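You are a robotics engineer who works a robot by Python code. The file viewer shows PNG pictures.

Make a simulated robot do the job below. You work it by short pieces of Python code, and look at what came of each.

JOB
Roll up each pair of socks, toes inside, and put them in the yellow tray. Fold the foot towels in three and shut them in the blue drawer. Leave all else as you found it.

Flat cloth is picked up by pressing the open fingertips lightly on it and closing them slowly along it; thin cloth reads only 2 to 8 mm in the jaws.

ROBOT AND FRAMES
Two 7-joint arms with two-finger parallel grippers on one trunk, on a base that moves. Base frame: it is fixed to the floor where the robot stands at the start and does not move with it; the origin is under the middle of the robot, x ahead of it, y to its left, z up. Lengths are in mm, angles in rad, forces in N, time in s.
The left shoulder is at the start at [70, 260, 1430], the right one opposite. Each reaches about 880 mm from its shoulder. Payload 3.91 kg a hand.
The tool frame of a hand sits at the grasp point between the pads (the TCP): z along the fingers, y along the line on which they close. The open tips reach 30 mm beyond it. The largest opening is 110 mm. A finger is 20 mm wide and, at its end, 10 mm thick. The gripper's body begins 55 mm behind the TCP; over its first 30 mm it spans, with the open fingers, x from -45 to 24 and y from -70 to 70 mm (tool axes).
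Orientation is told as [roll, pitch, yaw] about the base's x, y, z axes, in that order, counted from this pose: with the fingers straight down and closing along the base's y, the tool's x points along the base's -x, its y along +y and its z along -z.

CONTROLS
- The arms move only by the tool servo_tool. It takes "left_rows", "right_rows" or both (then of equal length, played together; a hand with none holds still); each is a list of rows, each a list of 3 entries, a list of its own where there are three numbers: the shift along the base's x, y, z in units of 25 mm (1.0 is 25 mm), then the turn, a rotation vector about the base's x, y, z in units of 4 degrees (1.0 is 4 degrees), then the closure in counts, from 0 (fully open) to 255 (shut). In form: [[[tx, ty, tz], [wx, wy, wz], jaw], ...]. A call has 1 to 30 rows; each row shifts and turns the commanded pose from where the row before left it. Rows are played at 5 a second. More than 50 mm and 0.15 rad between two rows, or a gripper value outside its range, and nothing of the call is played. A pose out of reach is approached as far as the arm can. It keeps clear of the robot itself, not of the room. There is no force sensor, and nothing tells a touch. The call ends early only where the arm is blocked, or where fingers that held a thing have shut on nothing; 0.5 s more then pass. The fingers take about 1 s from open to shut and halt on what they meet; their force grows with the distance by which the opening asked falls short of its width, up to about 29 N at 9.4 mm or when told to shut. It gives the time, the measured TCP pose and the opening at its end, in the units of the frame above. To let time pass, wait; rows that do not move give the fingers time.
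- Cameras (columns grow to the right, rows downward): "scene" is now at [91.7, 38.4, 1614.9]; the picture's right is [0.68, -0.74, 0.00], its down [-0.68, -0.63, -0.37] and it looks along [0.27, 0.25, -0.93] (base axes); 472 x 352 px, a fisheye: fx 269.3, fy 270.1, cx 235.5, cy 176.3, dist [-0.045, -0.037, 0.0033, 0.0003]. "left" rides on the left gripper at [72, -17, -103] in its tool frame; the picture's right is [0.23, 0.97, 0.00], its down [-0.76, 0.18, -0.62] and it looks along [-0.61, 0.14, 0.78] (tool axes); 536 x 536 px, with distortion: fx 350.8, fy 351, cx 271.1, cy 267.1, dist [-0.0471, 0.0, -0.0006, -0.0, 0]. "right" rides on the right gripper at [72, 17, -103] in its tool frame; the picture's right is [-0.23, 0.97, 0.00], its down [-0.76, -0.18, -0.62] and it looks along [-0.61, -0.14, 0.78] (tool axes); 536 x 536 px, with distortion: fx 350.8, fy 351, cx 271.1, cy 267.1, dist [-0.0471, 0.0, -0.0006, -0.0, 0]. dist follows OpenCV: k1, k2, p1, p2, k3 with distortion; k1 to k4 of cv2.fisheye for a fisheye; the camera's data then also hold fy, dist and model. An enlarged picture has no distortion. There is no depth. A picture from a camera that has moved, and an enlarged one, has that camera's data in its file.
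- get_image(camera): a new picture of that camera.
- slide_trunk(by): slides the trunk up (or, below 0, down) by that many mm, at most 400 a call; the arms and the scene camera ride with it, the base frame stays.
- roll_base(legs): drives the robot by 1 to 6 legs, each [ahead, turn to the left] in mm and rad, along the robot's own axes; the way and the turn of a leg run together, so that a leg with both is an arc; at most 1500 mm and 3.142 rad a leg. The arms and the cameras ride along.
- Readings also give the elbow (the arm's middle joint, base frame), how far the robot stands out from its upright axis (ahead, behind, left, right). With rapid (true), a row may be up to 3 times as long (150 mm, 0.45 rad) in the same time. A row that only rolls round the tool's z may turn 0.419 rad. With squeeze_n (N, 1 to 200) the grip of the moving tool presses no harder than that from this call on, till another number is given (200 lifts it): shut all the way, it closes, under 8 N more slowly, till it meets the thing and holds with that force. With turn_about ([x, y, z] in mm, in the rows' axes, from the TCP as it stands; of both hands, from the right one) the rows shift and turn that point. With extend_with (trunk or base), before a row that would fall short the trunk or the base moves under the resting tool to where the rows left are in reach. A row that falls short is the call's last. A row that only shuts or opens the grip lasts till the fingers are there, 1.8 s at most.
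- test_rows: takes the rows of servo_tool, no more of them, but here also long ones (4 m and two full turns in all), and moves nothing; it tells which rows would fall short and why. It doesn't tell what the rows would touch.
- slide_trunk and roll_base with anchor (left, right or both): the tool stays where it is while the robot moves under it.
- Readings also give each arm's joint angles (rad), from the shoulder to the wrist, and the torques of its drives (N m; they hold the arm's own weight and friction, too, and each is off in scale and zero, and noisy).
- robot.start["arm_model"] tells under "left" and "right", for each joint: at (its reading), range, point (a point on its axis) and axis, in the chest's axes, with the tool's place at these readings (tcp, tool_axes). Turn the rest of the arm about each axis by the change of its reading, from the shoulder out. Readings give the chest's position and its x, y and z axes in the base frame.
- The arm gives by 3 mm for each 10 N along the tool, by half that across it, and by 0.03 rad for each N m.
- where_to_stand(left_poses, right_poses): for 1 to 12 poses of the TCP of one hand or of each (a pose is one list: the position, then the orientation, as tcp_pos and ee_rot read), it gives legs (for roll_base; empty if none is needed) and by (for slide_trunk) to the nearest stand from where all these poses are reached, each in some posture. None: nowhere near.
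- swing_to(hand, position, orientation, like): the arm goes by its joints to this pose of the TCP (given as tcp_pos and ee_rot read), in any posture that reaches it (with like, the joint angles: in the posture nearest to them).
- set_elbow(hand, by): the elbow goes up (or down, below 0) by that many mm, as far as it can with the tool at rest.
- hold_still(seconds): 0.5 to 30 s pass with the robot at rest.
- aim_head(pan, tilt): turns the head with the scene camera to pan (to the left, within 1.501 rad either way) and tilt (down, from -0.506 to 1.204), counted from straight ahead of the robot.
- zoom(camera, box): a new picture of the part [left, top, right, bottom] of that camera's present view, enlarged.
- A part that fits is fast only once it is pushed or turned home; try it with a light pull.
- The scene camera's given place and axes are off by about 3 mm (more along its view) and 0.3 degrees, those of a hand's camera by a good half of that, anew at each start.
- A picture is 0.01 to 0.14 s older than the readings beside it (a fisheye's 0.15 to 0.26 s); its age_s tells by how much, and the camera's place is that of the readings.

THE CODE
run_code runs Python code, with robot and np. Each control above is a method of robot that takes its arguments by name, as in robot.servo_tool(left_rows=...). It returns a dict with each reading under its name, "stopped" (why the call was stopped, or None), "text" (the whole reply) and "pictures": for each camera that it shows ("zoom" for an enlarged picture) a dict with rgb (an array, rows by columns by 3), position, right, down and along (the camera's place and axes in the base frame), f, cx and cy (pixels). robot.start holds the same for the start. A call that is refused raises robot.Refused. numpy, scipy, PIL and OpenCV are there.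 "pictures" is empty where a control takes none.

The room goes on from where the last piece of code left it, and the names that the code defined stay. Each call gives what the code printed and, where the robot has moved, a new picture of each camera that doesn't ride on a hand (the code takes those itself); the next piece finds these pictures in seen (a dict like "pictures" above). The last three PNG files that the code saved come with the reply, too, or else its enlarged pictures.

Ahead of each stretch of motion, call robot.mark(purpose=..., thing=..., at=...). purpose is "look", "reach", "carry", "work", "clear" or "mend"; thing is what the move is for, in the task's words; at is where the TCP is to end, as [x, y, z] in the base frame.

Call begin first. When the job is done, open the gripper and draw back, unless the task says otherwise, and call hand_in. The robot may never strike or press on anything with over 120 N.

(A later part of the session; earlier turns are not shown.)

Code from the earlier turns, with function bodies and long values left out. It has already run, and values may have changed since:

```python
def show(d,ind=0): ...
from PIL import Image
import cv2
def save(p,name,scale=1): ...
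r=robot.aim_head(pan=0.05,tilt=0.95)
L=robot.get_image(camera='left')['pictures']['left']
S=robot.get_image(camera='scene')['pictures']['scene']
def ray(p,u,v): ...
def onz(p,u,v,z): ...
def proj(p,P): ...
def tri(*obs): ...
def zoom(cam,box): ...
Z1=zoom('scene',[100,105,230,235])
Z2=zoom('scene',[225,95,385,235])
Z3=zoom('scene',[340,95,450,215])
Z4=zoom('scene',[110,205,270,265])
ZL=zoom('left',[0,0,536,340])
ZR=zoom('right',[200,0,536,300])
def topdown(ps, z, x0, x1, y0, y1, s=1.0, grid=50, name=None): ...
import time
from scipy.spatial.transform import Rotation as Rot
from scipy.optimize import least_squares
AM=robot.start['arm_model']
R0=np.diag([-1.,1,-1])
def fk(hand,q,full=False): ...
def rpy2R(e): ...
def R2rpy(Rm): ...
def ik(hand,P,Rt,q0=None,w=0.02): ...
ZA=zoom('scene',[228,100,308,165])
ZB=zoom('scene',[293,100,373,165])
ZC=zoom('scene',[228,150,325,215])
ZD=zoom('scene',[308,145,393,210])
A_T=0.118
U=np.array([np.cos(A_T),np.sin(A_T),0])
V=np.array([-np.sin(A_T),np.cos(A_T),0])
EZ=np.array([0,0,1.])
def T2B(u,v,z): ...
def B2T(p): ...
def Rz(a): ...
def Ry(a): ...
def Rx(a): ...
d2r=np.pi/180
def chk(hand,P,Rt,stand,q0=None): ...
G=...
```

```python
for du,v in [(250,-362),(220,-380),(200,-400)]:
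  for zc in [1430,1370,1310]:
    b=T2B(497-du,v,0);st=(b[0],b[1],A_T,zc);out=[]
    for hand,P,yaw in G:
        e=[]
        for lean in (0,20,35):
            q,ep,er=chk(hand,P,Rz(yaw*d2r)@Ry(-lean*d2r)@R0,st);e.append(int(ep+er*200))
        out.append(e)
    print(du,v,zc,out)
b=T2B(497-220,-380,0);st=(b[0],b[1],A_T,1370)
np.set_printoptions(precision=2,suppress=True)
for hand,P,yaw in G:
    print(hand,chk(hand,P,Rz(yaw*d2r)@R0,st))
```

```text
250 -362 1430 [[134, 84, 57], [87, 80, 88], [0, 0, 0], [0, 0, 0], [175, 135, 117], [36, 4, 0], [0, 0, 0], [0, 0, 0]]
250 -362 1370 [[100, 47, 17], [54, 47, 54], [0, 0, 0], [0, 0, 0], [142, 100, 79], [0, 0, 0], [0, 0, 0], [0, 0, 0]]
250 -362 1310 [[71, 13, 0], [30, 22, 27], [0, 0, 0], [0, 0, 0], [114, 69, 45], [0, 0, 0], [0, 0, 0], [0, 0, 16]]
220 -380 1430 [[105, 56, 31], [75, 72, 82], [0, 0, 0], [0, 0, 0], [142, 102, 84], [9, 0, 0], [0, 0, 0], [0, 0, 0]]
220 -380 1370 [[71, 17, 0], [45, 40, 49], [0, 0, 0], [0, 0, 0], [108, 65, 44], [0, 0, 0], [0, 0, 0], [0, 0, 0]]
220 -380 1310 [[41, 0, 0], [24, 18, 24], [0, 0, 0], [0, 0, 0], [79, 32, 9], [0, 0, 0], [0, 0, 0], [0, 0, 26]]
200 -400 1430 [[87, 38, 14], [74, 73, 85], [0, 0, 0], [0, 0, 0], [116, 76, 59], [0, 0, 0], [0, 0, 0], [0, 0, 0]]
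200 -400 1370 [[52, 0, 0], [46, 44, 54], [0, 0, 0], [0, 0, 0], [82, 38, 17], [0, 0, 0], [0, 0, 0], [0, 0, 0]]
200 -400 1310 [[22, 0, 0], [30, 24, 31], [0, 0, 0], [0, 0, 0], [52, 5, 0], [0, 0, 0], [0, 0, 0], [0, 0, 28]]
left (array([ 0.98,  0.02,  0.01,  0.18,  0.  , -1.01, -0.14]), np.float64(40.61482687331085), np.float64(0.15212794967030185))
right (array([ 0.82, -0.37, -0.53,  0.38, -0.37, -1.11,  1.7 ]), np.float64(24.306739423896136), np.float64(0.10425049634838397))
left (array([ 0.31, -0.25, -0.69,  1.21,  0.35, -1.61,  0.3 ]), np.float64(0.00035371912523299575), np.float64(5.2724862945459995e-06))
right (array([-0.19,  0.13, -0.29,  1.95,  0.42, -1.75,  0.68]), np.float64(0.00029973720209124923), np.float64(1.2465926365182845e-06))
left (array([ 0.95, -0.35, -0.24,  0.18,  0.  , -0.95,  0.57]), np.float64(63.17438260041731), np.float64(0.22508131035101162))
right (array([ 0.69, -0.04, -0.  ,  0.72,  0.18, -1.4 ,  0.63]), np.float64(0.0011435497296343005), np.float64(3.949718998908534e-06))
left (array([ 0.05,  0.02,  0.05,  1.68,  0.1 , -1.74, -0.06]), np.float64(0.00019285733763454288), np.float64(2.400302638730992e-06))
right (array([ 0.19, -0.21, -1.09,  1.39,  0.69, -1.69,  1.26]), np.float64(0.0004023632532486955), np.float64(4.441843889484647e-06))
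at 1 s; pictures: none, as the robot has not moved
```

```python
def worst(GG,st,lean_far=0):
    e=[]
    for i,(hand,P,yaw) in enumerate(GG):
        lean=lean_far if i<2 else 0
        q,ep,er=chk(hand,P,Rz(yaw*d2r)@Ry(-lean*d2r)@R0,st);e.append(int(ep+er*200))
    return e
t0=time.time()
for du,v in [(200,-300),(200,-350),(170,-330)]:
  b=T2B(497-du,v,0)
  for zc in [1370,1320]:
    print(du,v,zc,b[:2],'red',[(h,worst(G[4:],(b[0],b[1],h,zc))) for h in (-0.35,-0.2,-0.05)],'grey',[(h,worst(G[:4],(b[0],b[1],h,zc))) for h in (0.2,0.35,0.5)])
print(time.time()-t0)
```

```text
200 -300 1370 [ 330.25 -262.95] red [(-0.35, [6, 74, 0, 0]), (-0.2, [44, 35, 0, 0]), (-0.05, [83, 0, 0, 0])] grey [(0.2, [75, 0, 14, 0]), (0.35, [115, 0, 56, 0]), (0.5, [156, 0, 96, 0])]
200 -300 1320 [ 330.25 -262.95] red [(-0.35, [0, 49, 0, 0]), (-0.2, [19, 10, 0, 0]), (-0.05, [58, 0, 0, 0])] grey [(0.2, [50, 0, 20, 0]), (0.35, [91, 0, 61, 0]), (0.5, [133, 0, 98, 0])]
200 -350 1370 [ 336.14 -312.6 ] red [(-0.35, [0, 71, 0, 0]), (-0.2, [20, 33, 0, 0]), (-0.05, [59, 0, 0, 0])] grey [(0.2, [72, 0, 0, 0]), (0.35, [112, 0, 19, 0]), (0.5, [152, 0, 60, 0])]
200 -350 1320 [ 336.14 -312.6 ] red [(-0.35, [0, 46, 0, 0]), (-0.2, [0, 7, 0, 0]), (-0.05, [34, 0, 0, 0])] grey [(0.2, [47, 0, 0, 0]), (0.35, [87, 0, 24, 0]), (0.5, [128, 0, 64, 0])]
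170 -330 1370 [ 363.58 -289.21] red [(-0.35, [0, 43, 0, 0]), (-0.2, [5, 5, 0, 0]), (-0.05, [43, 0, 0, 0])] grey [(0.2, [44, 0, 0, 0]), (0.35, [83, 0, 20, 0]), (0.5, [123, 0, 57, 0])]
170 -330 1320 [ 363.58 -289.21] red [(-0.35, [0, 18, 0, 0]), (-0.2, [0, 0, 0, 0]), (-0.05, [18, 0, 0, 0])] grey [(0.2, [19, 0, 0, 0]), (0.35, [58, 0, 23, 0]), (0.5, [98, 0, 61, 0])]
4.422375917434692
at 1 s; pictures: none, as the robot has not moved
```

```python
for du,v in [(200,-320),(200,-350),(180,-330)]:
  b=T2B(497-du,v,0)
  for zc in [1350,1310]:
    print(du,v,zc,b[:2])
    for h in (-0.2,-0.12,-0.05,0.03):
        print('   ',h,[ (ln,worst(G[4:],(b[0],b[1],h,zc),ln),worst(G[:4],(b[0],b[1],h,zc),ln)) for ln in (0,15)])
```

```text
200 -320 1350 [ 332.61 -282.81]
    -0.2 [(0, [23, 23, 0, 0], [0, 99, 0, 0]), (15, [0, 0, 0, 0], [0, 84, 0, 0])]
    -0.12 [(0, [44, 2, 0, 0], [0, 70, 0, 0]), (15, [12, 0, 0, 0], [0, 57, 0, 0])]
    -0.05 [(0, [63, 0, 0, 0], [0, 44, 0, 0]), (15, [30, 0, 0, 0], [0, 33, 0, 0])]
    0.03 [(0, [84, 0, 0, 0], [20, 14, 0, 0]), (15, [52, 0, 0, 0], [0, 5, 0, 0])]
200 -320 1310 [ 332.61 -282.81]
    -0.2 [(0, [4, 3, 0, 0], [0, 92, 0, 0]), (15, [0, 0, 0, 0], [0, 77, 0, 0])]
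    -0.12 [(0, [25, 0, 0, 0], [0, 63, 0, 0]), (15, [0, 0, 0, 0], [0, 48, 0, 0])]
    -0.05 [(0, [43, 0, 0, 0], [0, 36, 0, 0]), (15, [10, 0, 0, 0], [0, 23, 0, 0])]
    0.03 [(0, [65, 0, 0, 0], [0, 3, 0, 0]), (15, [32, 0, 0, 0], [0, 0, 0, 0])]
200 -350 1350 [ 336.14 -312.6 ]
    -0.2 [(0, [10, 22, 0, 0], [0, 119, 0, 0]), (15, [0, 0, 0, 0], [0, 106, 0, 0])]
    -0.12 [(0, [30, 1, 0, 0], [0, 90, 0, 0]), (15, [0, 0, 0, 0], [0, 79, 0, 0])]
    -0.05 [(0, [49, 0, 0, 0], [0, 65, 0, 0]), (15, [15, 0, 0, 0], [0, 55, 0, 0])]
    0.03 [(0, [69, 0, 0, 0], [19, 35, 0, 0]), (15, [36, 0, 0, 0], [0, 27, 0, 0])]
200 -350 1310 [ 336.14 -312.6 ]
    -0.2 [(0, [0, 2, 0, 0], [0, 112, 0, 0]), (15, [0, 0, 0, 0], [0, 99, 0, 0])]
    -0.12 [(0, [11, 0, 0, 0], [0, 84, 0, 0]), (15, [0, 0, 0, 0], [0, 71, 0, 0])]
    -0.05 [(0, [29, 0, 0, 0], [0, 58, 0, 0]), (15, [0, 0, 0, 0], [0, 46, 0, 0])]
    0.03 [(0, [50, 0, 0, 0], [0, 26, 0, 0]), (15, [15, 0, 0, 0], [0, 16, 0, 0])]
180 -330 1350 [ 353.65 -290.39]
    -0.2 [(0, [2, 3, 0, 0], [0, 92, 0, 0]), (15, [0, 0, 0, 0], [0, 78, 0, 0])]
    -0.12 [(0, [23, 0, 0, 0], [0, 64, 0, 0]), (15, [0, 0, 0, 0], [0, 51, 0, 0])]
    -0.05 [(0, [41, 0, 0, 0], [0, 38, 0, 0]), (15, [8, 0, 0, 0], [0, 27, 0, 0])]
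    0.03 [(0, [62, 0, 0, 0], [0, 8, 0, 0]), (15, [29, 0, 0, 0], [0, 0, 0, 0])]
180 -330 1310 [ 353.65 -290.39]
    -0.2 [(0, [0, 0, 0, 0], [0, 87, 0, 0]), (15, [0, 0, 0, 0], [0, 72, 0, 0])]
    -0.12 [(0, [3, 0, 0, 0], [0, 59, 0, 0]), (15, [0, 0, 0, 0], [0, 44, 0, 0])]
    -0.05 [(0, [22, 0, 0, 0], [0, 33, 0, 0]), (15, [0, 0, 0, 0], [0, 19, 0, 0])]
    0.03 [(0, [43, 0, 0, 0], [0, 1, 0, 0]), (15, [9, 0, 0, 0], [0, 0, 0, 0])]
at 1 s; pictures: none, as the robot has not moved
```

```python
from scipy.interpolate import PchipInterpolator
from scipy.spatial.transform import Slerp
ST={'r':r}
CMD={}
def sync(r,hands=('left','right')):
    ST['r']=r
    for h in hands:
        CMD[h]=[np.array(r[h+'_tcp_pos'],float),rpy2R(r[h+'_ee_rot']),CMD[h][2] if h in CMD else 110.]
sync(r)
def cnt(op): return float(np.clip(255*(1-op/110.),0,255))
def brief(r):
    s='t=%.1f stopped=%s'%(r['time'],r['stopped'])
    for h in('left','right'):
        s+='\n %s p=%s rpy=%s op=%s q=%s tq=%s'%(h,r[h+'_tcp_pos'],r[h+'_ee_rot'],r[h+'_opening'],r[h+'_joint angles'],r[h+'_joint torques'])
    s+='\n base=%s chest=%s'%(r['robot x, y, heading'],r['chest position'])
    extra=[l for l in r['text'].split('\n') if not any(l.startswith(k) for k in('time','left_','right_','trunk travel','robot x','stands out','chest','head pan'))]
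    if extra: s+='\n '+' | '.join(extra)
    print(s)
def dense(start,wps,n=400):
    """wps: list of (pos,R,opening) (None keeps). Smooth path through them; returns dense samples and the waypoint parameter."""
    P=[start[0]];Rs=[start[1]];O=[start[2]]
    for w in wps:
        P.append(P[-1] if w[0] is None else np.array(w[0],float));Rs.append(Rs[-1] if w[1] is None else w[1]);O.append(O[-1] if w[2] is None else w[2])
    return np.array(P),Rs,np.array(O,float)
def plan(wl=None,wr=None,v=170.,w=0.6,vo=90.,acc=0.5,vs=None,n=None):
    """both lists of equal length are played in step; returns dict hand -> list of (p,R,op), one for each row"""
    D={h:dense(CMD[h],x) for h,x in(('left',wl),('right',wr)) if x}
    m=len(next(iter(D.values()))[0]);T=[0.]
    for i in range(m-1):
        vi=v if vs is None else vs[i];t=1e-3
        for P,Rs,O in D.values():
            t=max(t,np.linalg.norm(P[i+1]-P[i])/vi,Rot.from_matrix(Rs[i+1]@Rs[i].T).magnitude()/w,abs(O[i+1]-O[i])/vo)
        T.append(T[-1]+t)
    T=np.array(T)
    F={h:(PchipInterpolator(T,P) if m>2 else (lambda t,P=P:P[0]+np.outer(t/T[-1],P[1]-P[0])),Slerp(T,Rot.from_matrix(Rs)),O) for h,(P,Rs,O) in D.items()}
    N=n or max(1,int(np.ceil((T[-1]+acc)/0.2)))
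    while True:
        tt=np.linspace(0,1,2001);a=min(0.5,acc/(N*0.2)) 
        vel=np.minimum(1,np.minimum(tt,1-tt)/max(a,1e-6));s=np.r_[0,np.cumsum((vel[1:]+vel[:-1])/2)];s/=s[-1]
        ts=np.clip(np.interp(np.arange(1,N+1)/N,tt,s)*T[-1],0,T[-1])
        out={h:list(zip(f[0](ts),f[1](ts).as_matrix(),np.interp(ts,T,f[2]))) for h,f in F.items()}
        ok=True
        for h,tr in out.items():
            for row in torows(h,tr):
                if np.linalg.norm(row[0])*25>49 or np.linalg.norm(row[1])*4*d2r>0.147: ok=False
        if ok: return out
        N+=1
def torows(h,tr,start=None):
    p,Rm=(start or CMD[h])[:2];rows=[]
    for P,Rn,o in tr:
        rows.append([list(map(float,(P-p)/25)),list(map(float,Rot.from_matrix(Rn@Rm.T).as_rotvec()/(4*d2r))),cnt(o)]);p,Rm=P,Rn
    return rows
def test(tr):
    N=len(next(iter(tr.values())));k=int(np.ceil(N/30));idx=sorted(set(list(range(k-1,N,k))+[N-1]))[-30:]
    t=robot.test_rows(**{h+'_rows':torows(h,[x[i] for i in idx]) for h,x in tr.items()});print(N,'rows; test:',t['text']);return t
def play(tr,quiet=False,**kw):
    N=len(next(iter(tr.values())));nc=int(np.ceil(N/30));sz=int(np.ceil(N/nc));t0=time.time()
    for i in range(0,N,sz):
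        r=robot.servo_tool(**{h+'_rows':torows(h,x[i:i+sz]) for h,x in tr.items()},**kw);ST['r']=r
        for h,x in tr.items(): CMD[h]=list(x[min(i+sz,N)-1])
        err={h:np.array(r[h+'_tcp_pos'])-CMD[h][0] for h in tr}
        if r['stopped'] or max(np.linalg.norm(e) for e in err.values())>12:
            print('!! STOP/short',r['stopped'],err);brief(r);sync(r,tr.keys());raise RuntimeError('stopped')
    if not quiet: brief(r)
    print(' rows',N,'err',{h:np.round(e,1) for h,e in err.items()},'wall %.0fs'%(time.time()-t0))
    return r
def go(wl=None,wr=None,kw={},**k): return play(plan(wl,wr,**k),**kw)
def legs_end(x,y,h,legs):
    for d,a in legs:
        c=d if abs(a)<1e-6 else d*2*np.sin(a/2)/a
        x+=c*np.cos(h+a/2);y+=c*np.sin(h+a/2);h+=a
    return np.array([x,y,h])
tr=plan([([450,420,1060],Ry(-15*d2r)@R0,70)],[([450,-270,1060],Ry(-15*d2r)@R0,70)]);test(tr)
s=least_squares(lambda z:legs_end(2.1,-.8,-.001,[[100,z[0]],[z[1],0],[100,-0.22+.001-z[0]]])[:2]-[350,-275],[-.8,250]);print(s.x)
```

```text
11 rows; test: left hand would fall short: row 5, 6, 7, 8, 9, 10, 11 (row 5: the arm would meet the robot's body; short by 20.0 mm and 0.035 rad; another posture of the arm reaches the last pose; with extend_with the robot looks for a place from which the rows are in reach)
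right hand would fall short: row 7, 8, 9, 10 (row 7: the arm would meet the robot's body; short by 34.0 mm and 0.035 rad; another posture of the arm reaches the last pose; with extend_with the robot looks for a place from which the rows are in reach)
[ -0.82 254.49]
at 1 s; pictures: scene
```

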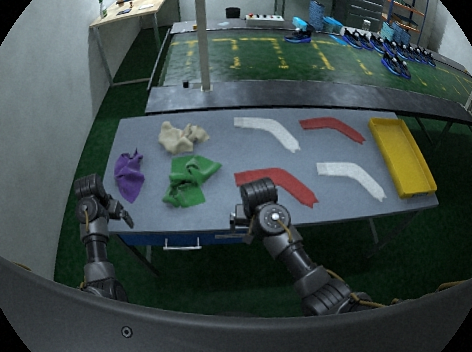

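```python
def tq(h,P,Rm,n=10,start=None):
    p0,R0_=(start or CMD[h])[:2]
    sl=Slerp([0,1],Rot.from_matrix([R0_,Rm]))
    tr=[(p0+(np.array(P)-p0)*k/n,sl(k/n).as_matrix(),110) for k in range(1,n+1)]
    return robot.test_rows(**{h+'_rows':torows(h,tr)})
t0=time.time()
for P,ln in [([450,420,980],0),([450,420,1060],0),([550,420,1060],0),([550,420,1060],20),([550,300,1060],20),([550,260,1150],30),([450,420,1060],35),([500,500,1060],15)]:
    t=tq('left',P,Ry(-ln*d2r)@R0);print(P,ln,t['text'][:200],chk('left',P,Ry(-ln*d2r)@R0,(0,0,0,1430))[0])
print(time.time()-t0, t.keys())
```

```text
[450, 420, 980] 0 left hand would fall short: row 4, 5, 6, 7, 8, 9, 10 (row 4: the arm would meet the robot's body; short by 9.0 mm and 0.0 rad; another posture of the arm reaches the last pose; with extend_with the ro [ 0.21  0.09  0.39  1.77 -0.   -1.98 -0.4 ]
[450, 420, 1060] 0 left hand would fall short: row 3, 4, 5, 6, 7, 8, 9, 10 (row 3: the arm would meet the robot's body; short by 17.0 mm and 0.0 rad; another posture of the arm reaches the last pose; with extend_with th [ 0.2   0.08  0.39  1.97 -0.   -1.98 -0.4 ]
[550, 420, 1060] 0 left hand would fall short: row 3, 4, 5, 6, 7, 8, 9, 10 (row 3: the arm would meet the robot's body; short by 10.0 mm and 0.0 rad; another posture of the arm reaches the last pose; with extend_with th [ 0.49  0.15  0.28  1.56 -0.   -1.98 -0.32]
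[550, 420, 1060] 20 left hand would fall short: row 9, 10 (row 9: the arm would meet the robot's body; short by 17.0 mm and 0.035 rad; another posture of the arm reaches the last pose; with extend_with the robot looks fo [ 0.4   0.04  0.44  1.78  0.03 -1.84 -0.47]
[550, 300, 1060] 20 left hand would fall short: row 4, 5, 6, 7, 8, 9, 10 (row 4: the arm would meet the robot's body; short by 19.0 mm and 0.035 rad; another posture of the arm reaches the last pose; with extend_with the [ 0.32  0.    0.11  1.88  0.02 -1.85 -0.13]
[550, 260, 1150] 30 left hand would fall short: row 3, 4, 5, 6, 7, 8, 9, 10 (row 3: the arm would meet the robot's body; short by 32.0 mm and 0.052 rad; another posture of the arm reaches the last pose; with extend_with  [ 0.38 -0.03  0.03  2.09 -0.05 -1.95  0.01]
[450, 420, 1060] 35 every row is in reach [ 0.26 -0.24  0.73  2.17  0.34 -1.77 -1.1 ]
[500, 500, 1060] 15 every row is in reach [ 0.41  0.12  0.62  1.77  0.03 -1.95 -0.66]
1.1088099479675293 dict_keys(['stopped', 'text', 'every row is in reach', 'pictures'])
at 1 s; pictures: scene
```

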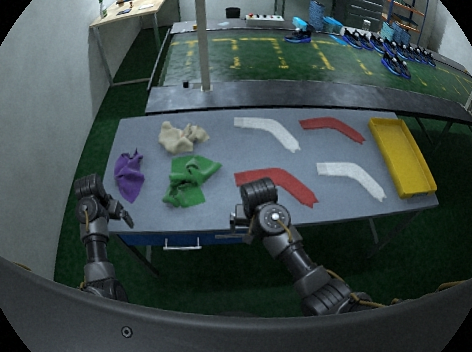

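```python
tr=plan([([500,390,985],Rz(-5*d2r)@Ry(-25*d2r)@R0,70)],[([500,-270,985],Rz(-15*d2r)@Ry(-25*d2r)@R0,70)]);t=test(tr)
if 'every row' in t['text']:
    robot.mark(purpose='reach',thing='far red sock',at=[1031,-290,900])
    play(tr)
    t0=time.time()
    r=robot.roll_base(legs=[[100,-0.82],[254,0],[100,0.60]]);sync(r);brief(r);print(r['stands out'],time.time()-t0)
```

```text
10 rows; test: every row is in reach
t=3.8 stopped=None
 left p=[500.5, 389.7, 985.2] rpy=[-0.002, -0.436, -0.084] op=71.2 q=[0.248, -0.182, 0.637, 1.861, -0.045, -1.625, -0.688] tq=[12.39, 1.48, -2.71, 7.12, -0.17, 0.38, -0.06]
 right p=[499.5, -269.9, 985.2] rpy=[-0.003, -0.438, -0.26] op=71.2 q=[0.108, 0.225, -0.298, 1.932, 0.227, -1.602, 0.361] tq=[7.54, 2.66, 2.26, 9.88, 0.11, 0.28, -0.01]
 base=[2.1, -0.8, -0.001] chest=[0.2, 0.0, 1429.9]
 left joints allow a turn about the tool's z of: [0.175, -4.538] | right joints allow a turn about the tool's z of: [3.316, -4.363]
 rows 10 err {'left': array([ 0.5, -0.3,  0.2]), 'right': array([-0.5,  0.1,  0.2])} wall 3s
t=11.1 stopped=None
 left p=[916.9, -0.7, 985.6] rpy=[-0.002, -0.435, -0.307] op=71.2 q=[0.23, -0.15, 0.548, 1.859, 0.187, -1.628, -0.829] tq=[12.61, 2.18, -1.92, 7.51, -0.2, 0.32, -0.07]
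 right p=[770.4, -644.5, 984.6] rpy=[-0.003, -0.438, -0.482] op=71.2 q=[0.108, 0.225, -0.298, 1.93, 0.227, -1.6, 0.363] tq=[8.02, 2.13, 2.53, 9.24, 0.1, 0.39, -0.04]
 base=[342.2, -267.3, -0.226] chest=[342.9, -270.7, 1430.0]
[530.0, 280.0, 450.0, 400.0] 7.952483654022217
at 11 s; pictures: scene
```

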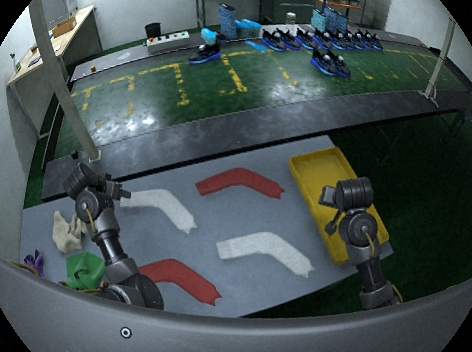

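```python
def zoomat(cam,P,half,base=None):
    p=base or robot.get_image(camera=cam)['pictures'][cam]
    uv=proj(p,P)[0];h,w=p['rgb'].shape[:2]
    u=np.clip(uv[0],half,w-half);v=np.clip(uv[1],half,h-half)
    return zoom(cam,[u-half,v-half,u+half,v+half])
def snap():
    return [robot.get_image(camera=c)['pictures'][c] for c in('scene','left','right')]
S2,L2,R2=snap()
Y1=zoomat('scene',[1020,-410,797],48,S2);Y2=zoomat('scene',[730,-440,797],55,S2);Y3=zoomat('scene',[680,-130,797],55,S2)
a=topdown([S2,Y1,Y2,Y3],797,550,1130,-650,100,2.0,50,'a.png')
save(L2,'b.png',1.3)
def shift(p1,p2,z,x0,x1,y0,y1):
    g=[cv2.GaussianBlur(cv2.cvtColor(topdown([p],z,x0,x1,y0,y1,2,0),cv2.COLOR_RGB2LAB)[...,ch].astype(np.float32),(0,0),1.5) for p in(p1,p2) for ch in (0,1)]
    e=[np.hypot(cv2.Sobel(g[i],5,1,0),cv2.Sobel(g[i],5,0,1))+np.hypot(cv2.Sobel(g[i+1],5,1,0),cv2.Sobel(g[i+1],5,0,1)) for i in(0,2)]
    m=30;res=cv2.matchTemplate(e[1],e[0][m:-m,m:-m],cv2.TM_CCOEFF_NORMED);j,i=np.unravel_index(res.argmax(),res.shape)
    return (-(j-m)/2,-(i-m)/2,round(float(res.max()),2))
for z in(785,790,795,800,805,810):
    print(z,shift(ZB,Y1,z,910,1110,-600,-230),shift(ZD,Y2,z,600,830,-610,-280))
```

```text
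785 (np.float64(-11.0), np.float64(9.0), 0.71) (np.float64(-10.0), np.float64(7.5), 0.77)
790 (np.float64(-9.0), np.float64(7.5), 0.7) (np.float64(-7.5), np.float64(6.0), 0.77)
795 (np.float64(-7.0), np.float64(5.5), 0.69) (np.float64(-6.0), np.float64(3.5), 0.76)
800 (np.float64(-5.0), np.float64(4.5), 0.69) (np.float64(-3.5), np.float64(2.0), 0.77)
805 (np.float64(-3.0), np.float64(3.0), 0.68) (np.float64(-1.5), np.float64(0.0), 0.78)
810 (np.float64(-1.0), np.float64(1.5), 0.68) (np.float64(0.5), np.float64(-1.5), 0.79)
at 11 s; pictures: a.png, b.png
```

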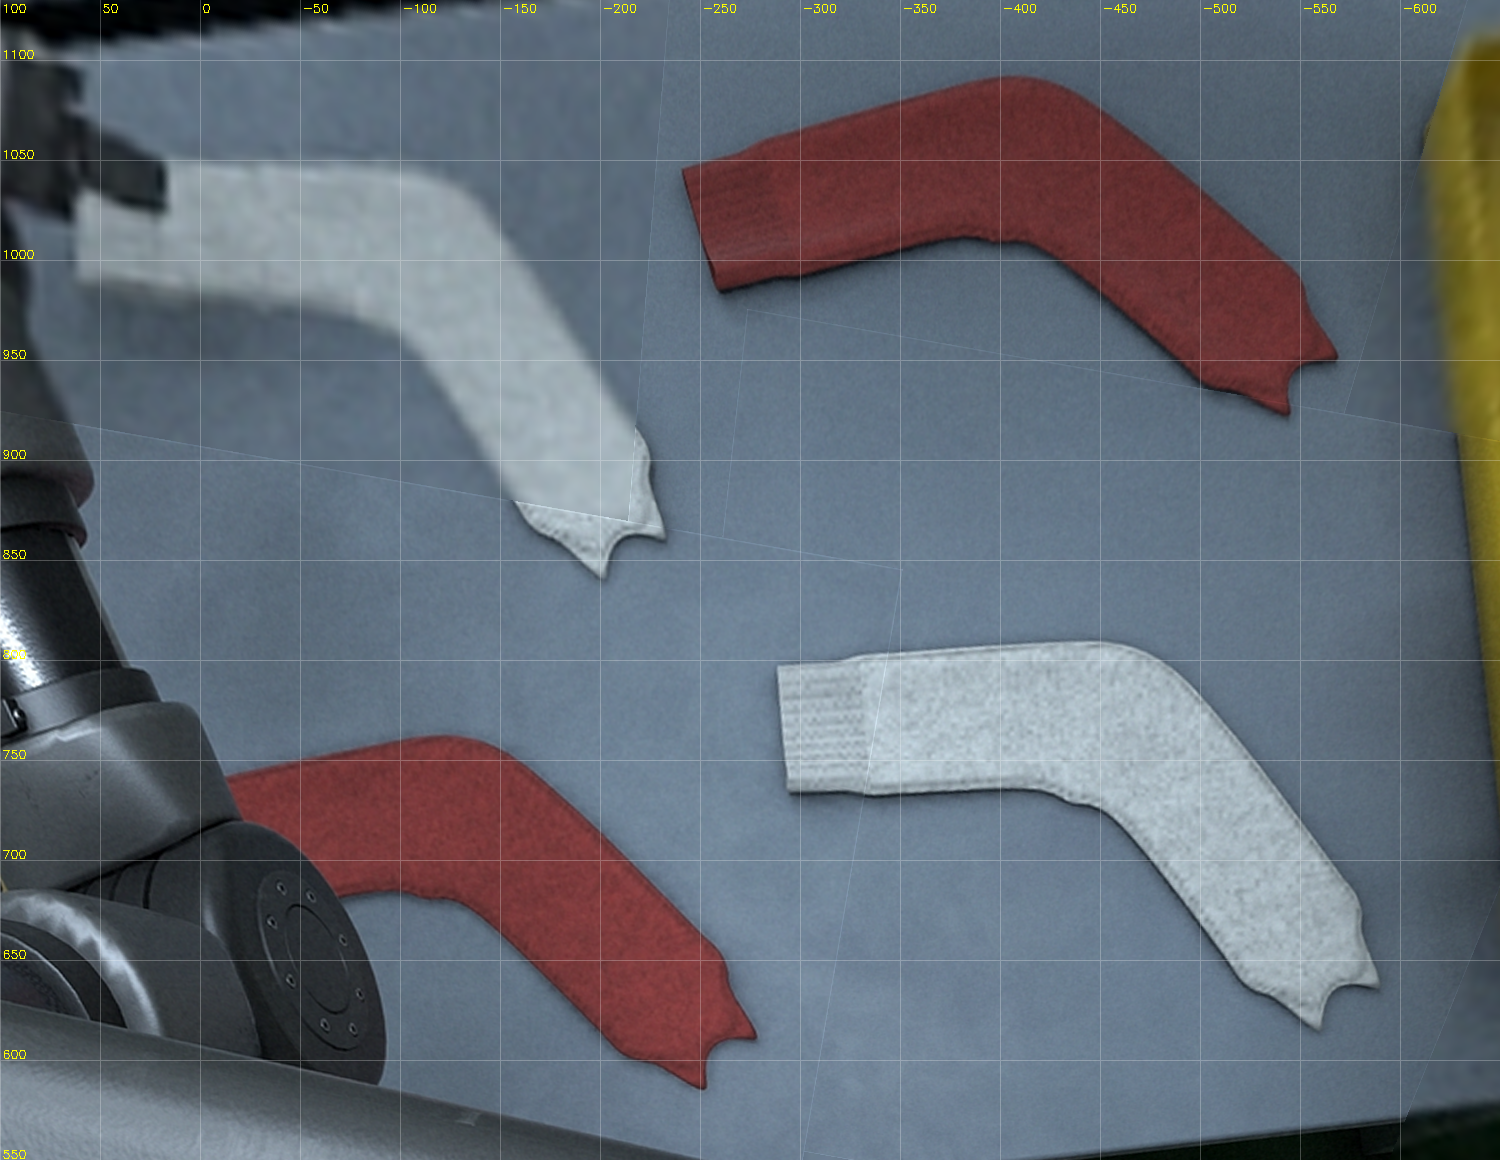

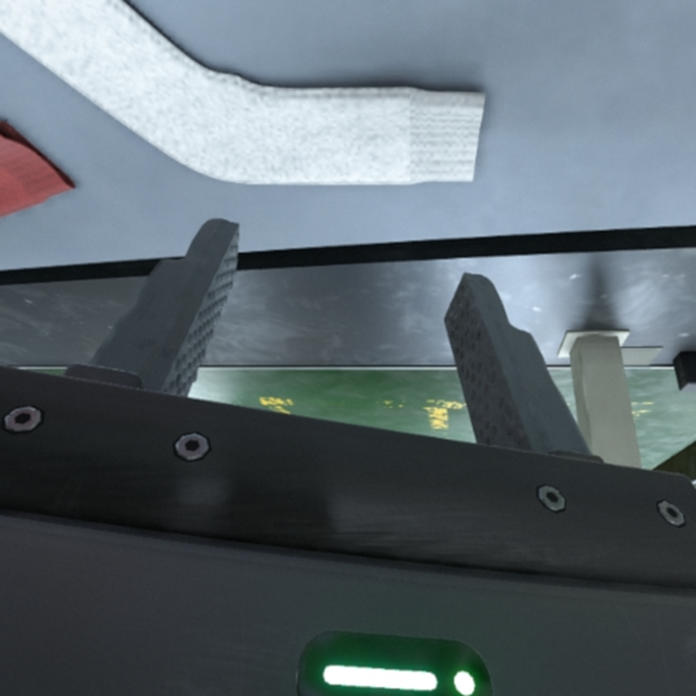

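```python
def dirv(deg): return np.array([np.cos(deg*d2r),np.sin(deg*d2r),0])
def Rg(yaw,lean=0,tilt=0): return Rz(yaw*d2r)@Rx(tilt*d2r)@Ry(-lean*d2r)@R0
def tcp_from_tip(tip,Rm): return np.array(tip,float)-30*Rm[:,2]
def stand(dz=0):
    r=ST['r'];c=r['chest position'];ax=r['chest axes'][0];return (c[0],c[1],np.arctan2(ax[1],ax[0]),c[2]+dz)
cuffF=np.array([1009,-251,803.]);legF=dirv(16-90);toeF=np.array([933,-554,803.]);footF=dirv(-40-90)
RL=Rg(16,15);RR=Rg(-40,15)
gL=tcp_from_tip(cuffF+legF*33,RL);gR=tcp_from_tip(toeF-footF*47,RR)
for dz in(-80,-100,-120):
    print(dz,chk('left',gL+legF*22,RL,stand(dz)),chk('right',gR,RR,stand(dz)))
tr=plan([(gL+[0,0,150],RL,48)],[(gR+[0,0,150],RR,48)]);t=test(tr)
if 'every row' in t['text']:
    robot.mark(purpose='reach',thing='far red sock',at=list(map(float,gL)))
    play(tr)
    S3,L3,R3=snap();save(L3,'a.png',1.5);save(R3,'b.png',1.5)
```

```text
-80 (array([ 0.73, -0.21, -0.33,  0.65,  0.4 , -1.21,  0.51]), np.float64(0.014976725129893616), np.float64(3.524687578866698e-05)) (array([ 0.68, -0.18, -0.43,  0.76,  0.25, -1.28,  0.68]), np.float64(0.0010112864070224432), np.float64(2.8467057450250813e-06))
-100 (array([ 0.71, -0.2 , -0.36,  0.75,  0.44, -1.3 ,  0.48]), np.float64(0.012248049293972163), np.float64(2.9048638520246354e-05)) (array([ 0.67, -0.16, -0.45,  0.85,  0.27, -1.36,  0.66]), np.float64(0.0007586932334614668), np.float64(2.218532146961169e-06))
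-120 (array([ 0.71, -0.19, -0.4 ,  0.83,  0.48, -1.37,  0.45]), np.float64(0.0027811485975977913), np.float64(3.911332232984562e-06)) (array([ 0.67, -0.15, -0.46,  0.93,  0.29, -1.43,  0.65]), np.float64(0.0005884173992739772), np.float64(1.8590636942895785e-06))
12 rows; test: every row is in reach
t=14.0 stopped=None
 left p=[1011.0, -284.3, 981.9] rpy=[0.002, -0.264, 0.281] op=47.0 q=[0.668, -0.12, -0.466, 1.035, 0.567, -1.531, 0.393] tq=[20.72, -3.71, 1.05, 7.25, 0.19, 0.27, -0.14]
 right p=[957.5, -512.9, 981.5] rpy=[-0.005, -0.262, -0.696] op=47.0 q=[0.674, -0.129, -0.487, 1.031, 0.279, -1.538, 0.67] tq=[14.46, -4.27, 1.08, 9.99, 0.07, 0.21, -0.07]
 base=[342.1, -267.3, -0.226] chest=[343.5, -270.4, 1430.0]
 left joints allow a turn about the tool's z of: [6.283, -1.396] | right joints allow a turn about the tool's z of: [1.571, -6.283]
 rows 12 err {'left': array([ 0.4,  0.6, -0.1]), 'right': array([ 0.2,  0.1, -0.5])} wall 3s
at 14 s; pictures: scene, a.png, b.png
```

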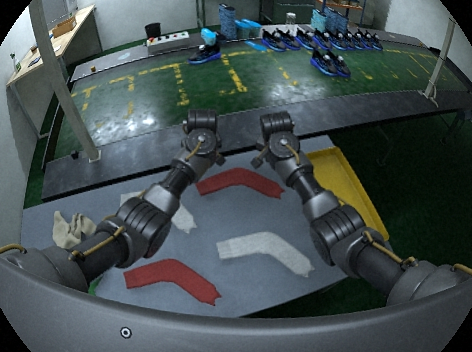

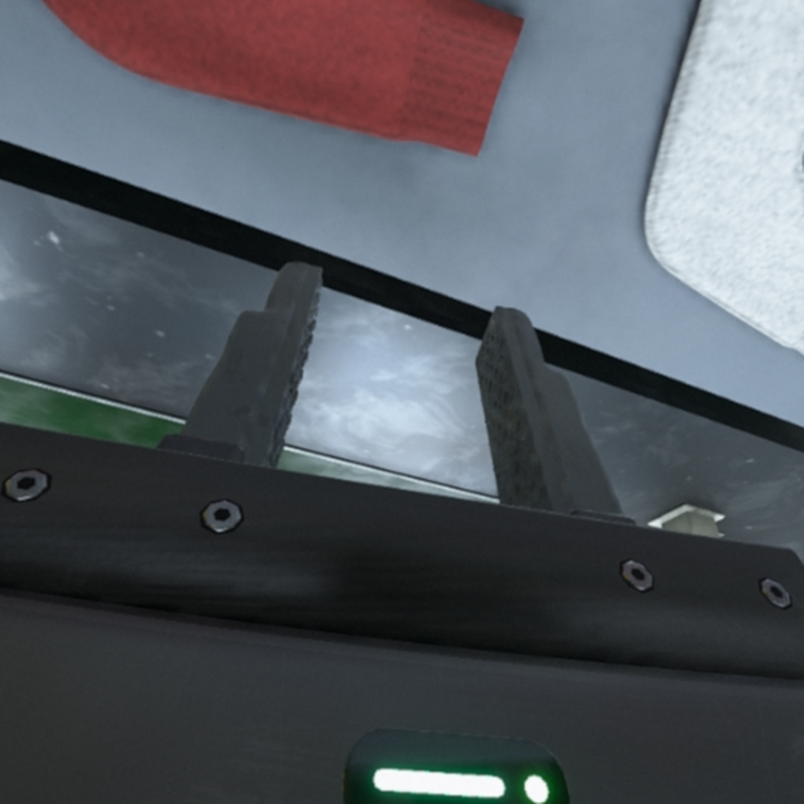

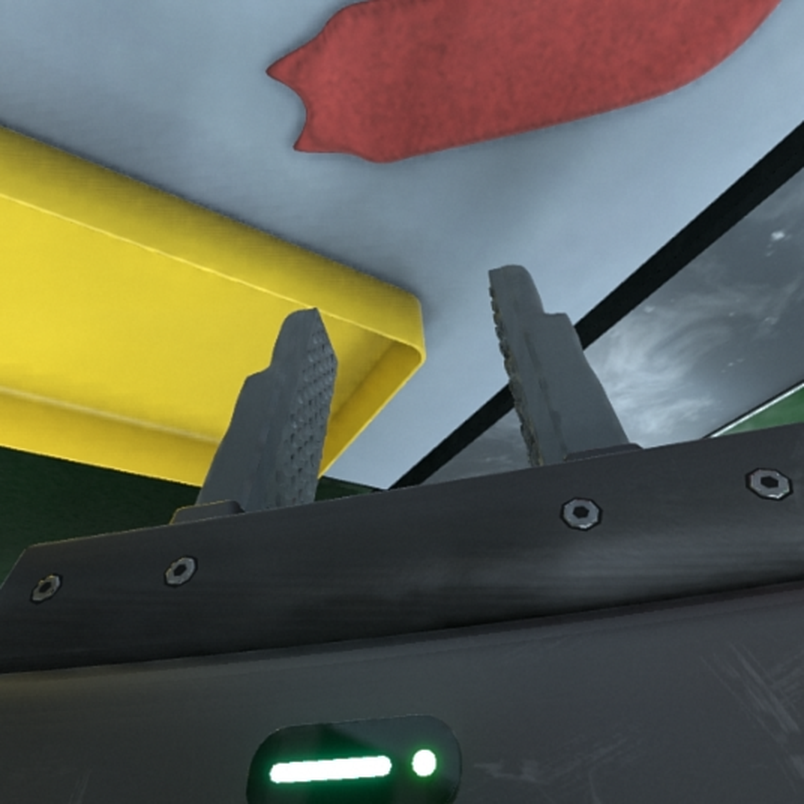

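```python
Y3=zoomat('scene',[680,-120,803],62,S3)
topdown([S3,Y3],805,550,800,-320,80,2.5,50,'c.png')
r=robot.slide_trunk(by=-100);sync(r);brief(r)
S4,L4,R4=snap();save(L4,'a.png',1.5);save(R4,'b.png',1.5)
```

```text
t=15.8 stopped=None
 left p=[1011.4, -284.2, 882.6] rpy=[0.002, -0.265, 0.281] op=47.0 q=[0.67, -0.124, -0.464, 1.03, 0.585, -1.527, 0.375] tq=[21.21, -4.83, 1.56, 7.4, 0.19, 0.36, -0.14]
 right p=[957.7, -513.3, 882.3] rpy=[-0.003, -0.264, -0.696] op=47.0 q=[0.675, -0.127, -0.487, 1.031, 0.274, -1.538, 0.675] tq=[14.39, -5.3, 1.52, 9.3, 0.09, 0.27, -0.03]
 base=[342.2, -267.3, -0.226] chest=[343.0, -270.3, 1330.0]
at 16 s; pictures: scene, c.png, a.png, b.png
```

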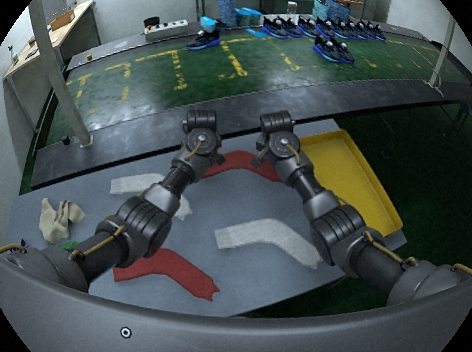

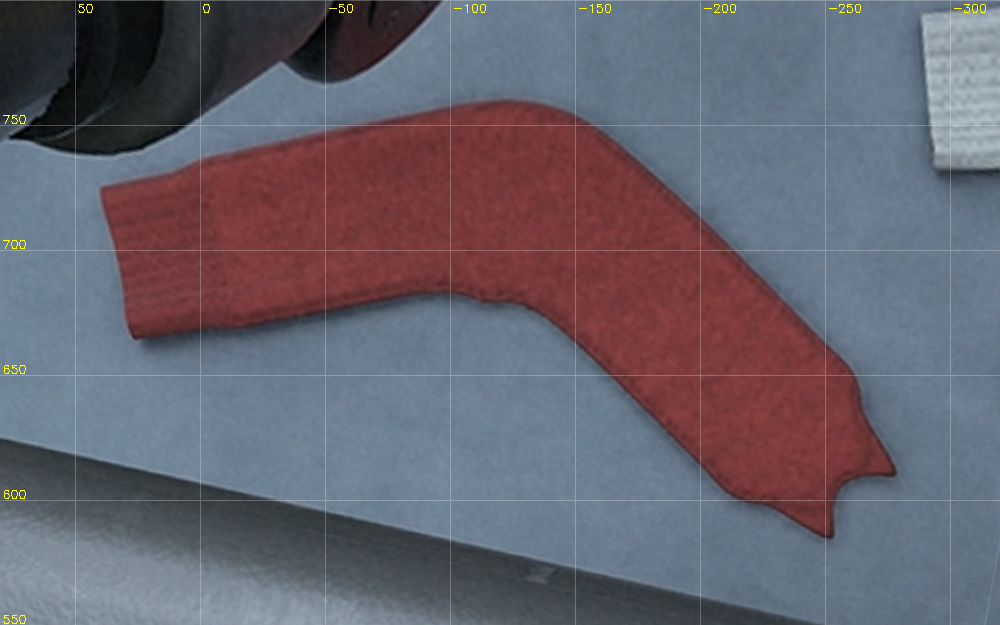

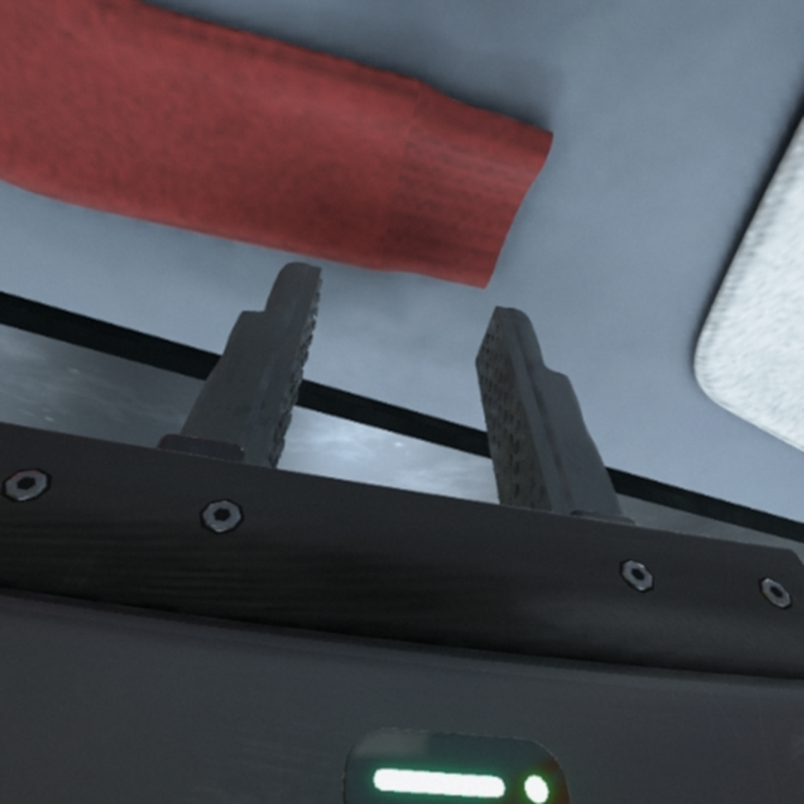

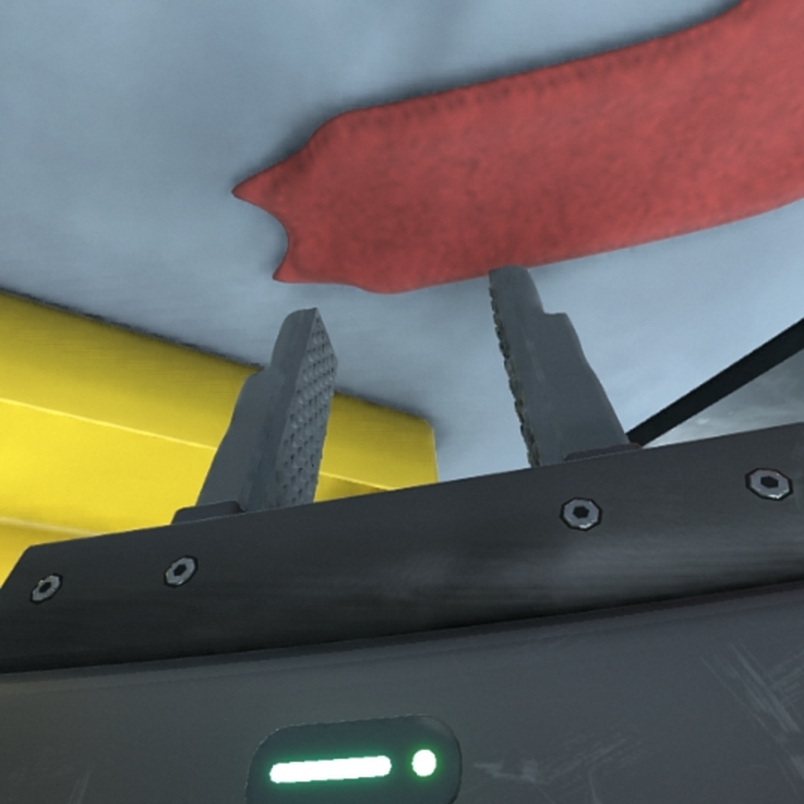

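```python
k=1/1.5
def T(*o): return tri(*[(p,u*k-0.17,v*k-0.17) for p,u,v in o])
print('cuff far',T((L3,479,155),(L4,486,288)),T((L3,479,155),(L4,486,288),(L2,74/1.3*1.5,187/1.3*1.5)))
print('cuff near',T((L3,523,18),(L4,552,134)))
print('horn near',T((R3,266,72),(R4,232,191)))
print('horn far',T((R3,293,149),(R4,273,277)))
for z in(790,795,800,805,810):
    print(z,[np.round(B2T(onz(p,u*k,v*k,z))[:2],1) for p,u,v in[(L3,0,178),(L3,400,307),(L3,800,447),(L4,0,322),(L4,400,433),(L4,800,541),(L2,10/1.3*1.5,283/1.3*1.5),(L2,690/1.3*1.5,248/1.3*1.5)]][:8])
# fingertip check in the hand cameras
for h,p in(('left',L4),('right',R4)):
    P,Rm,o=CMD[h];pts=[P+Rm@np.array([x,y*47/2,30]) for y in(-1,1) for x in(10,-10)]
    print(h,proj(p,pts)*1.5)
```

```text
cuff far (array([1031.32, -243.46,  807.64]), [0.1, 0.1]) (array([1030.83, -243.6 ,  807.38]), [0.5, 0.6, 1.1])
cuff near (array([ 972.61, -262.18,  809.32]), [0.0, 0.0])
horn near (array([ 914.5 , -546.86,  800.34]), [0.0, 0.0])
horn far (array([ 941.6 , -571.42,  801.9 ]), [0.2, 0.2])
790 [array([1126.5, -612.4]), array([1124.1, -356. ]), array([1126.7,   49.3]), array([1128.6, -564.7]), array([1130.4, -346.8]), array([1132.6,    2.6]), array([1124. , -581.1]), array([1132.5,  102.8])]
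795 [array([1121.9, -609.1]), array([1119.5, -357.4]), array([1122.2,   40.4]), array([1121.4, -560.9]), array([1123.1, -349.3]), array([1125.3,  -10. ]), array([1117.8, -571.3]), array([1126.1,   99.3])]
800 [array([1117.4, -605.8]), array([1115. , -358.9]), array([1117.6,   31.6]), array([1114.1, -557.1]), array([1115.8, -351.8]), array([1117.9,  -22.6]), array([1111.6, -561.6]), array([1119.8,   95.8])]
805 [array([1112.8, -602.5]), array([1110.5, -360.3]), array([1113. ,   22.7]), array([1106.9, -553.3]), array([1108.5, -354.3]), array([1110.6,  -35.2]), array([1105.5, -551.9]), array([1113.5,   92.3])]
810 [array([1108.3, -599.3]), array([1106. , -361.7]), array([1108.5,   13.8]), array([1099.7, -549.5]), array([1101.2, -356.8]), array([1103.2,  -47.9]), array([1099.3, -542.2]), array([1107.1,   88.8])]
left [[329.13 263.48]
 [319.6  326.6 ]
 [495.8  299.24]
 [474.23 357.12]]
right [[318.93 295.24]
 [340.44 353.22]
 [485.01 259.25]
 [494.6  322.51]]
at 16 s; pictures: none, as the robot has not moved
```

```python
ZT=798.
obs=[]
for X,a,b in[((1031,-243.5,807.5),(1053,-246),(1045,-241)),((972.6,-262.2,809.3),(991,-262),(985,-259)),((914.5,-546.9,800.3),(926,-548),(923,-545)),((941.6,-571.4,801.9),(956,-574),(952,-568))]:
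    obs+=[(S,np.array(X),np.array([*a,797.])),(S2,np.array(X),np.array([*b,797.]))]
obs.append((S,onz(L,339/1.5,452/1.5,799.5),onz(Z1,144,351.5,797)))
obs.append((S,onz(L2,473/1.3,181/1.3,807),np.array([1051.5,53.5,797])))
obs.append((S,onz(L2,486/1.3,93/1.3,807),np.array([988,53,797])))
def Cm(p): return np.array([p['right'],p['down'],p['along']]).T
def res(z):
    e=[]
    for p,X,Y in obs:
        C=Cm(p);d=C.T@(Y-p['position']);d/=np.linalg.norm(d)
        d=Rot.from_rotvec(z[:3]*d2r).apply(d);w=C.T@(X-p['position'])-z[3:]
        e+=list(np.cross(d,w)/1.5)
    return np.r_[e,z[:3]/0.3,z[3:]/[3,3,5]]
s=least_squares(res,np.zeros(6));CAL=s.x;print(CAL,np.abs(res(np.zeros(6))[:-6]).mean()*1.5,np.abs(s.fun[:-6]).mean()*1.5)
def fix(p):
    q=dict(p);C=Cm(p);q['position']=p['position']+C@CAL[3:];C2=C@Rot.from_rotvec(CAL[:3]*d2r).as_matrix()
    q['right'],q['down'],q['along']=C2.T;return q
def scene(): return fix(robot.get_image(camera='scene')['pictures']['scene'])
def szoom(P,half): 
    p=robot.get_image(camera='scene')['pictures']['scene'];return fix(zoomat('scene',P,half,p))
for nm,(x,y),z in[('cuff far',(725,39.5),807),('cuff near',(665,27),808),('horn far',(610.5,-277.5),801),('horn near',(585,-252),801)]:
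    uv=proj(Y3,[x,y,805])[0];print(nm,onz(fix(Y3),*uv,z))
cuffF=np.array([1002,-253,803.]);toeF=np.array([928,-559,803.])
gL=tcp_from_tip(cuffF+legF*33,RL);gR=tcp_from_tip(toeF-footF*49,RR)
r=go([(gL+[0,0,15],RL,47),(gL,RL,47)],[(gR+[0,0,15],RR,47),(gR,RR,47)],vs=[90,35])
print(gL,gR)
S5,L5,R5=snap();save(L5,'a.png',1.3);save(R5,'b.png',1.3)
```

```text
[-0.36 -0.03 -0.01  3.25 -0.94 -2.65] 3.206382888249604 0.7617535979831834
cuff far [718.28  37.42 807.  ]
cuff near [658.18  24.65 808.  ]
horn far [ 605.11 -279.3   801.  ]
horn near [ 579.45 -253.62  801.  ]
t=17.5 stopped=None
 left p=[1003.0, -287.7, 833.8] rpy=[-0.005, -0.26, 0.274] op=47.2 q=[0.637, -0.168, -0.384, 0.906, 0.524, -1.363, 0.389] tq=[17.33, -4.34, 0.55, 6.08, 0.18, 0.01, -0.13]
 right p=[953.6, -515.7, 833.4] rpy=[0.005, -0.258, -0.698] op=47.0 q=[0.654, -0.148, -0.443, 0.892, 0.251, -1.379, 0.677] tq=[13.49, -4.78, 0.49, 8.0, 0.01, 0.2, -0.04]
 base=[342.2, -267.3, -0.226] chest=[342.1, -270.2, 1330.2]
 left joints allow a turn about the tool's z of: [6.283, -0.698] | right joints allow a turn about the tool's z of: [1.047, -6.283]
 rows 7 err {'left': array([-0.6, -0.8,  1.8]), 'right': array([0.1, 0.8, 1.4])} wall 4s
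[1003.63 -286.86  831.98] [ 953.55 -516.47  831.98]
at 18 s; pictures: scene, a.png, b.png
```

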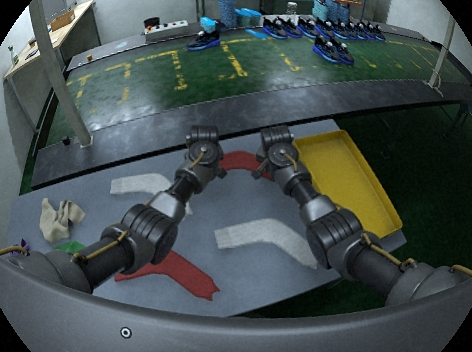

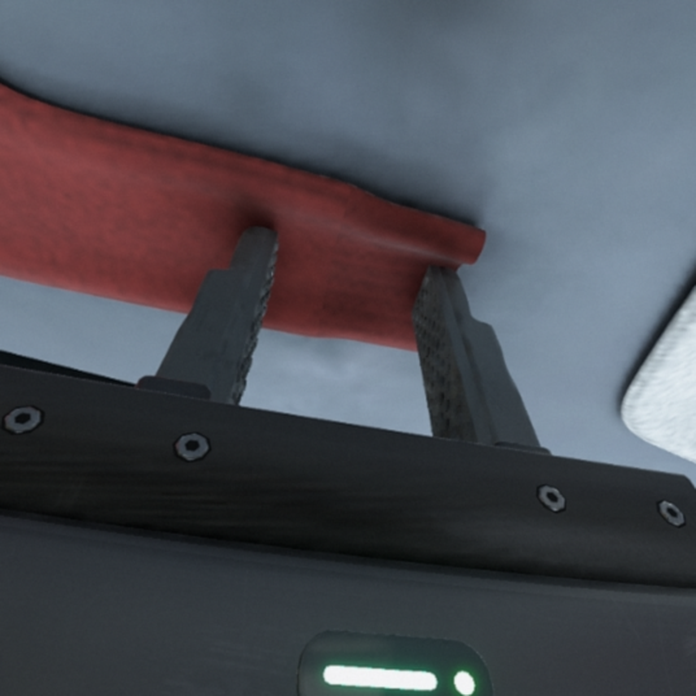

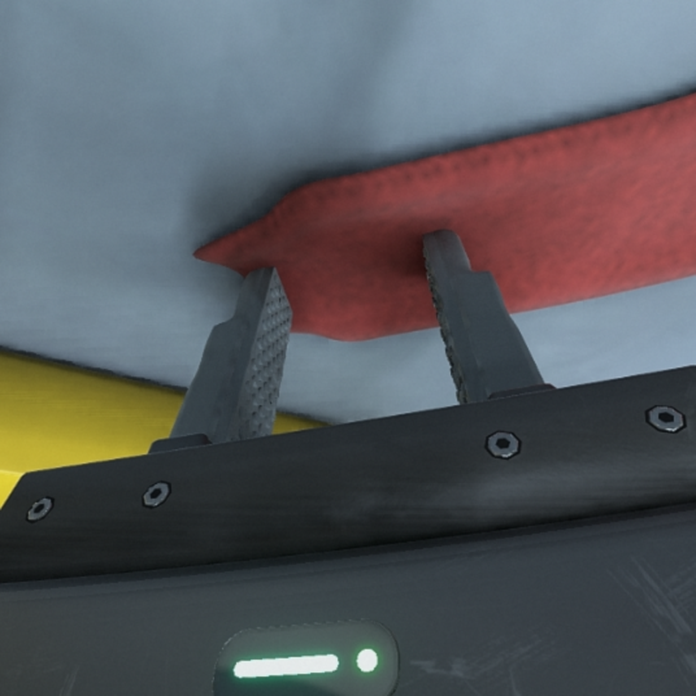

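```python
robot.mark(purpose='reach',thing='far red sock (pinch)',at=list(map(float,gL+legF*20)))
gL2=gL+legF*20;gR2=gR-footF*20
r=go([(gL2,RL,0)],[(gR2,RR,0)],vo=35,acc=0.2)
S5,L5,R5=snap();save(L5,'a.png',1.3);save(R5,'b.png',1.3)
```

```text
t=19.6 stopped=None
 left p=[1007.9, -306.1, 833.6] rpy=[0.002, -0.265, 0.276] op=5.0 q=[0.686, -0.206, -0.382, 0.798, 0.506, -1.316, 0.424] tq=[18.25, -5.69, 0.15, 5.6, 0.03, -0.01, -0.14]
 right p=[965.4, -500.7, 833.5] rpy=[0.005, -0.26, -0.698] op=3.1 q=[0.703, -0.19, -0.442, 0.784, 0.248, -1.332, 0.698] tq=[13.82, -5.65, 0.74, 7.18, 0.01, 0.0, -0.04]
 base=[342.2, -267.3, -0.226] chest=[341.8, -270.2, 1330.1]
 left joints allow a turn about the tool's z of: [6.283, -0.524] | right joints allow a turn about the tool's z of: [0.698, -5.411]
 rows 8 err {'left': array([-1.2, -0. ,  1.6]), 'right': array([-1. ,  0.5,  1.5])} wall 15s
at 20 s; pictures: scene, a.png, b.png
```

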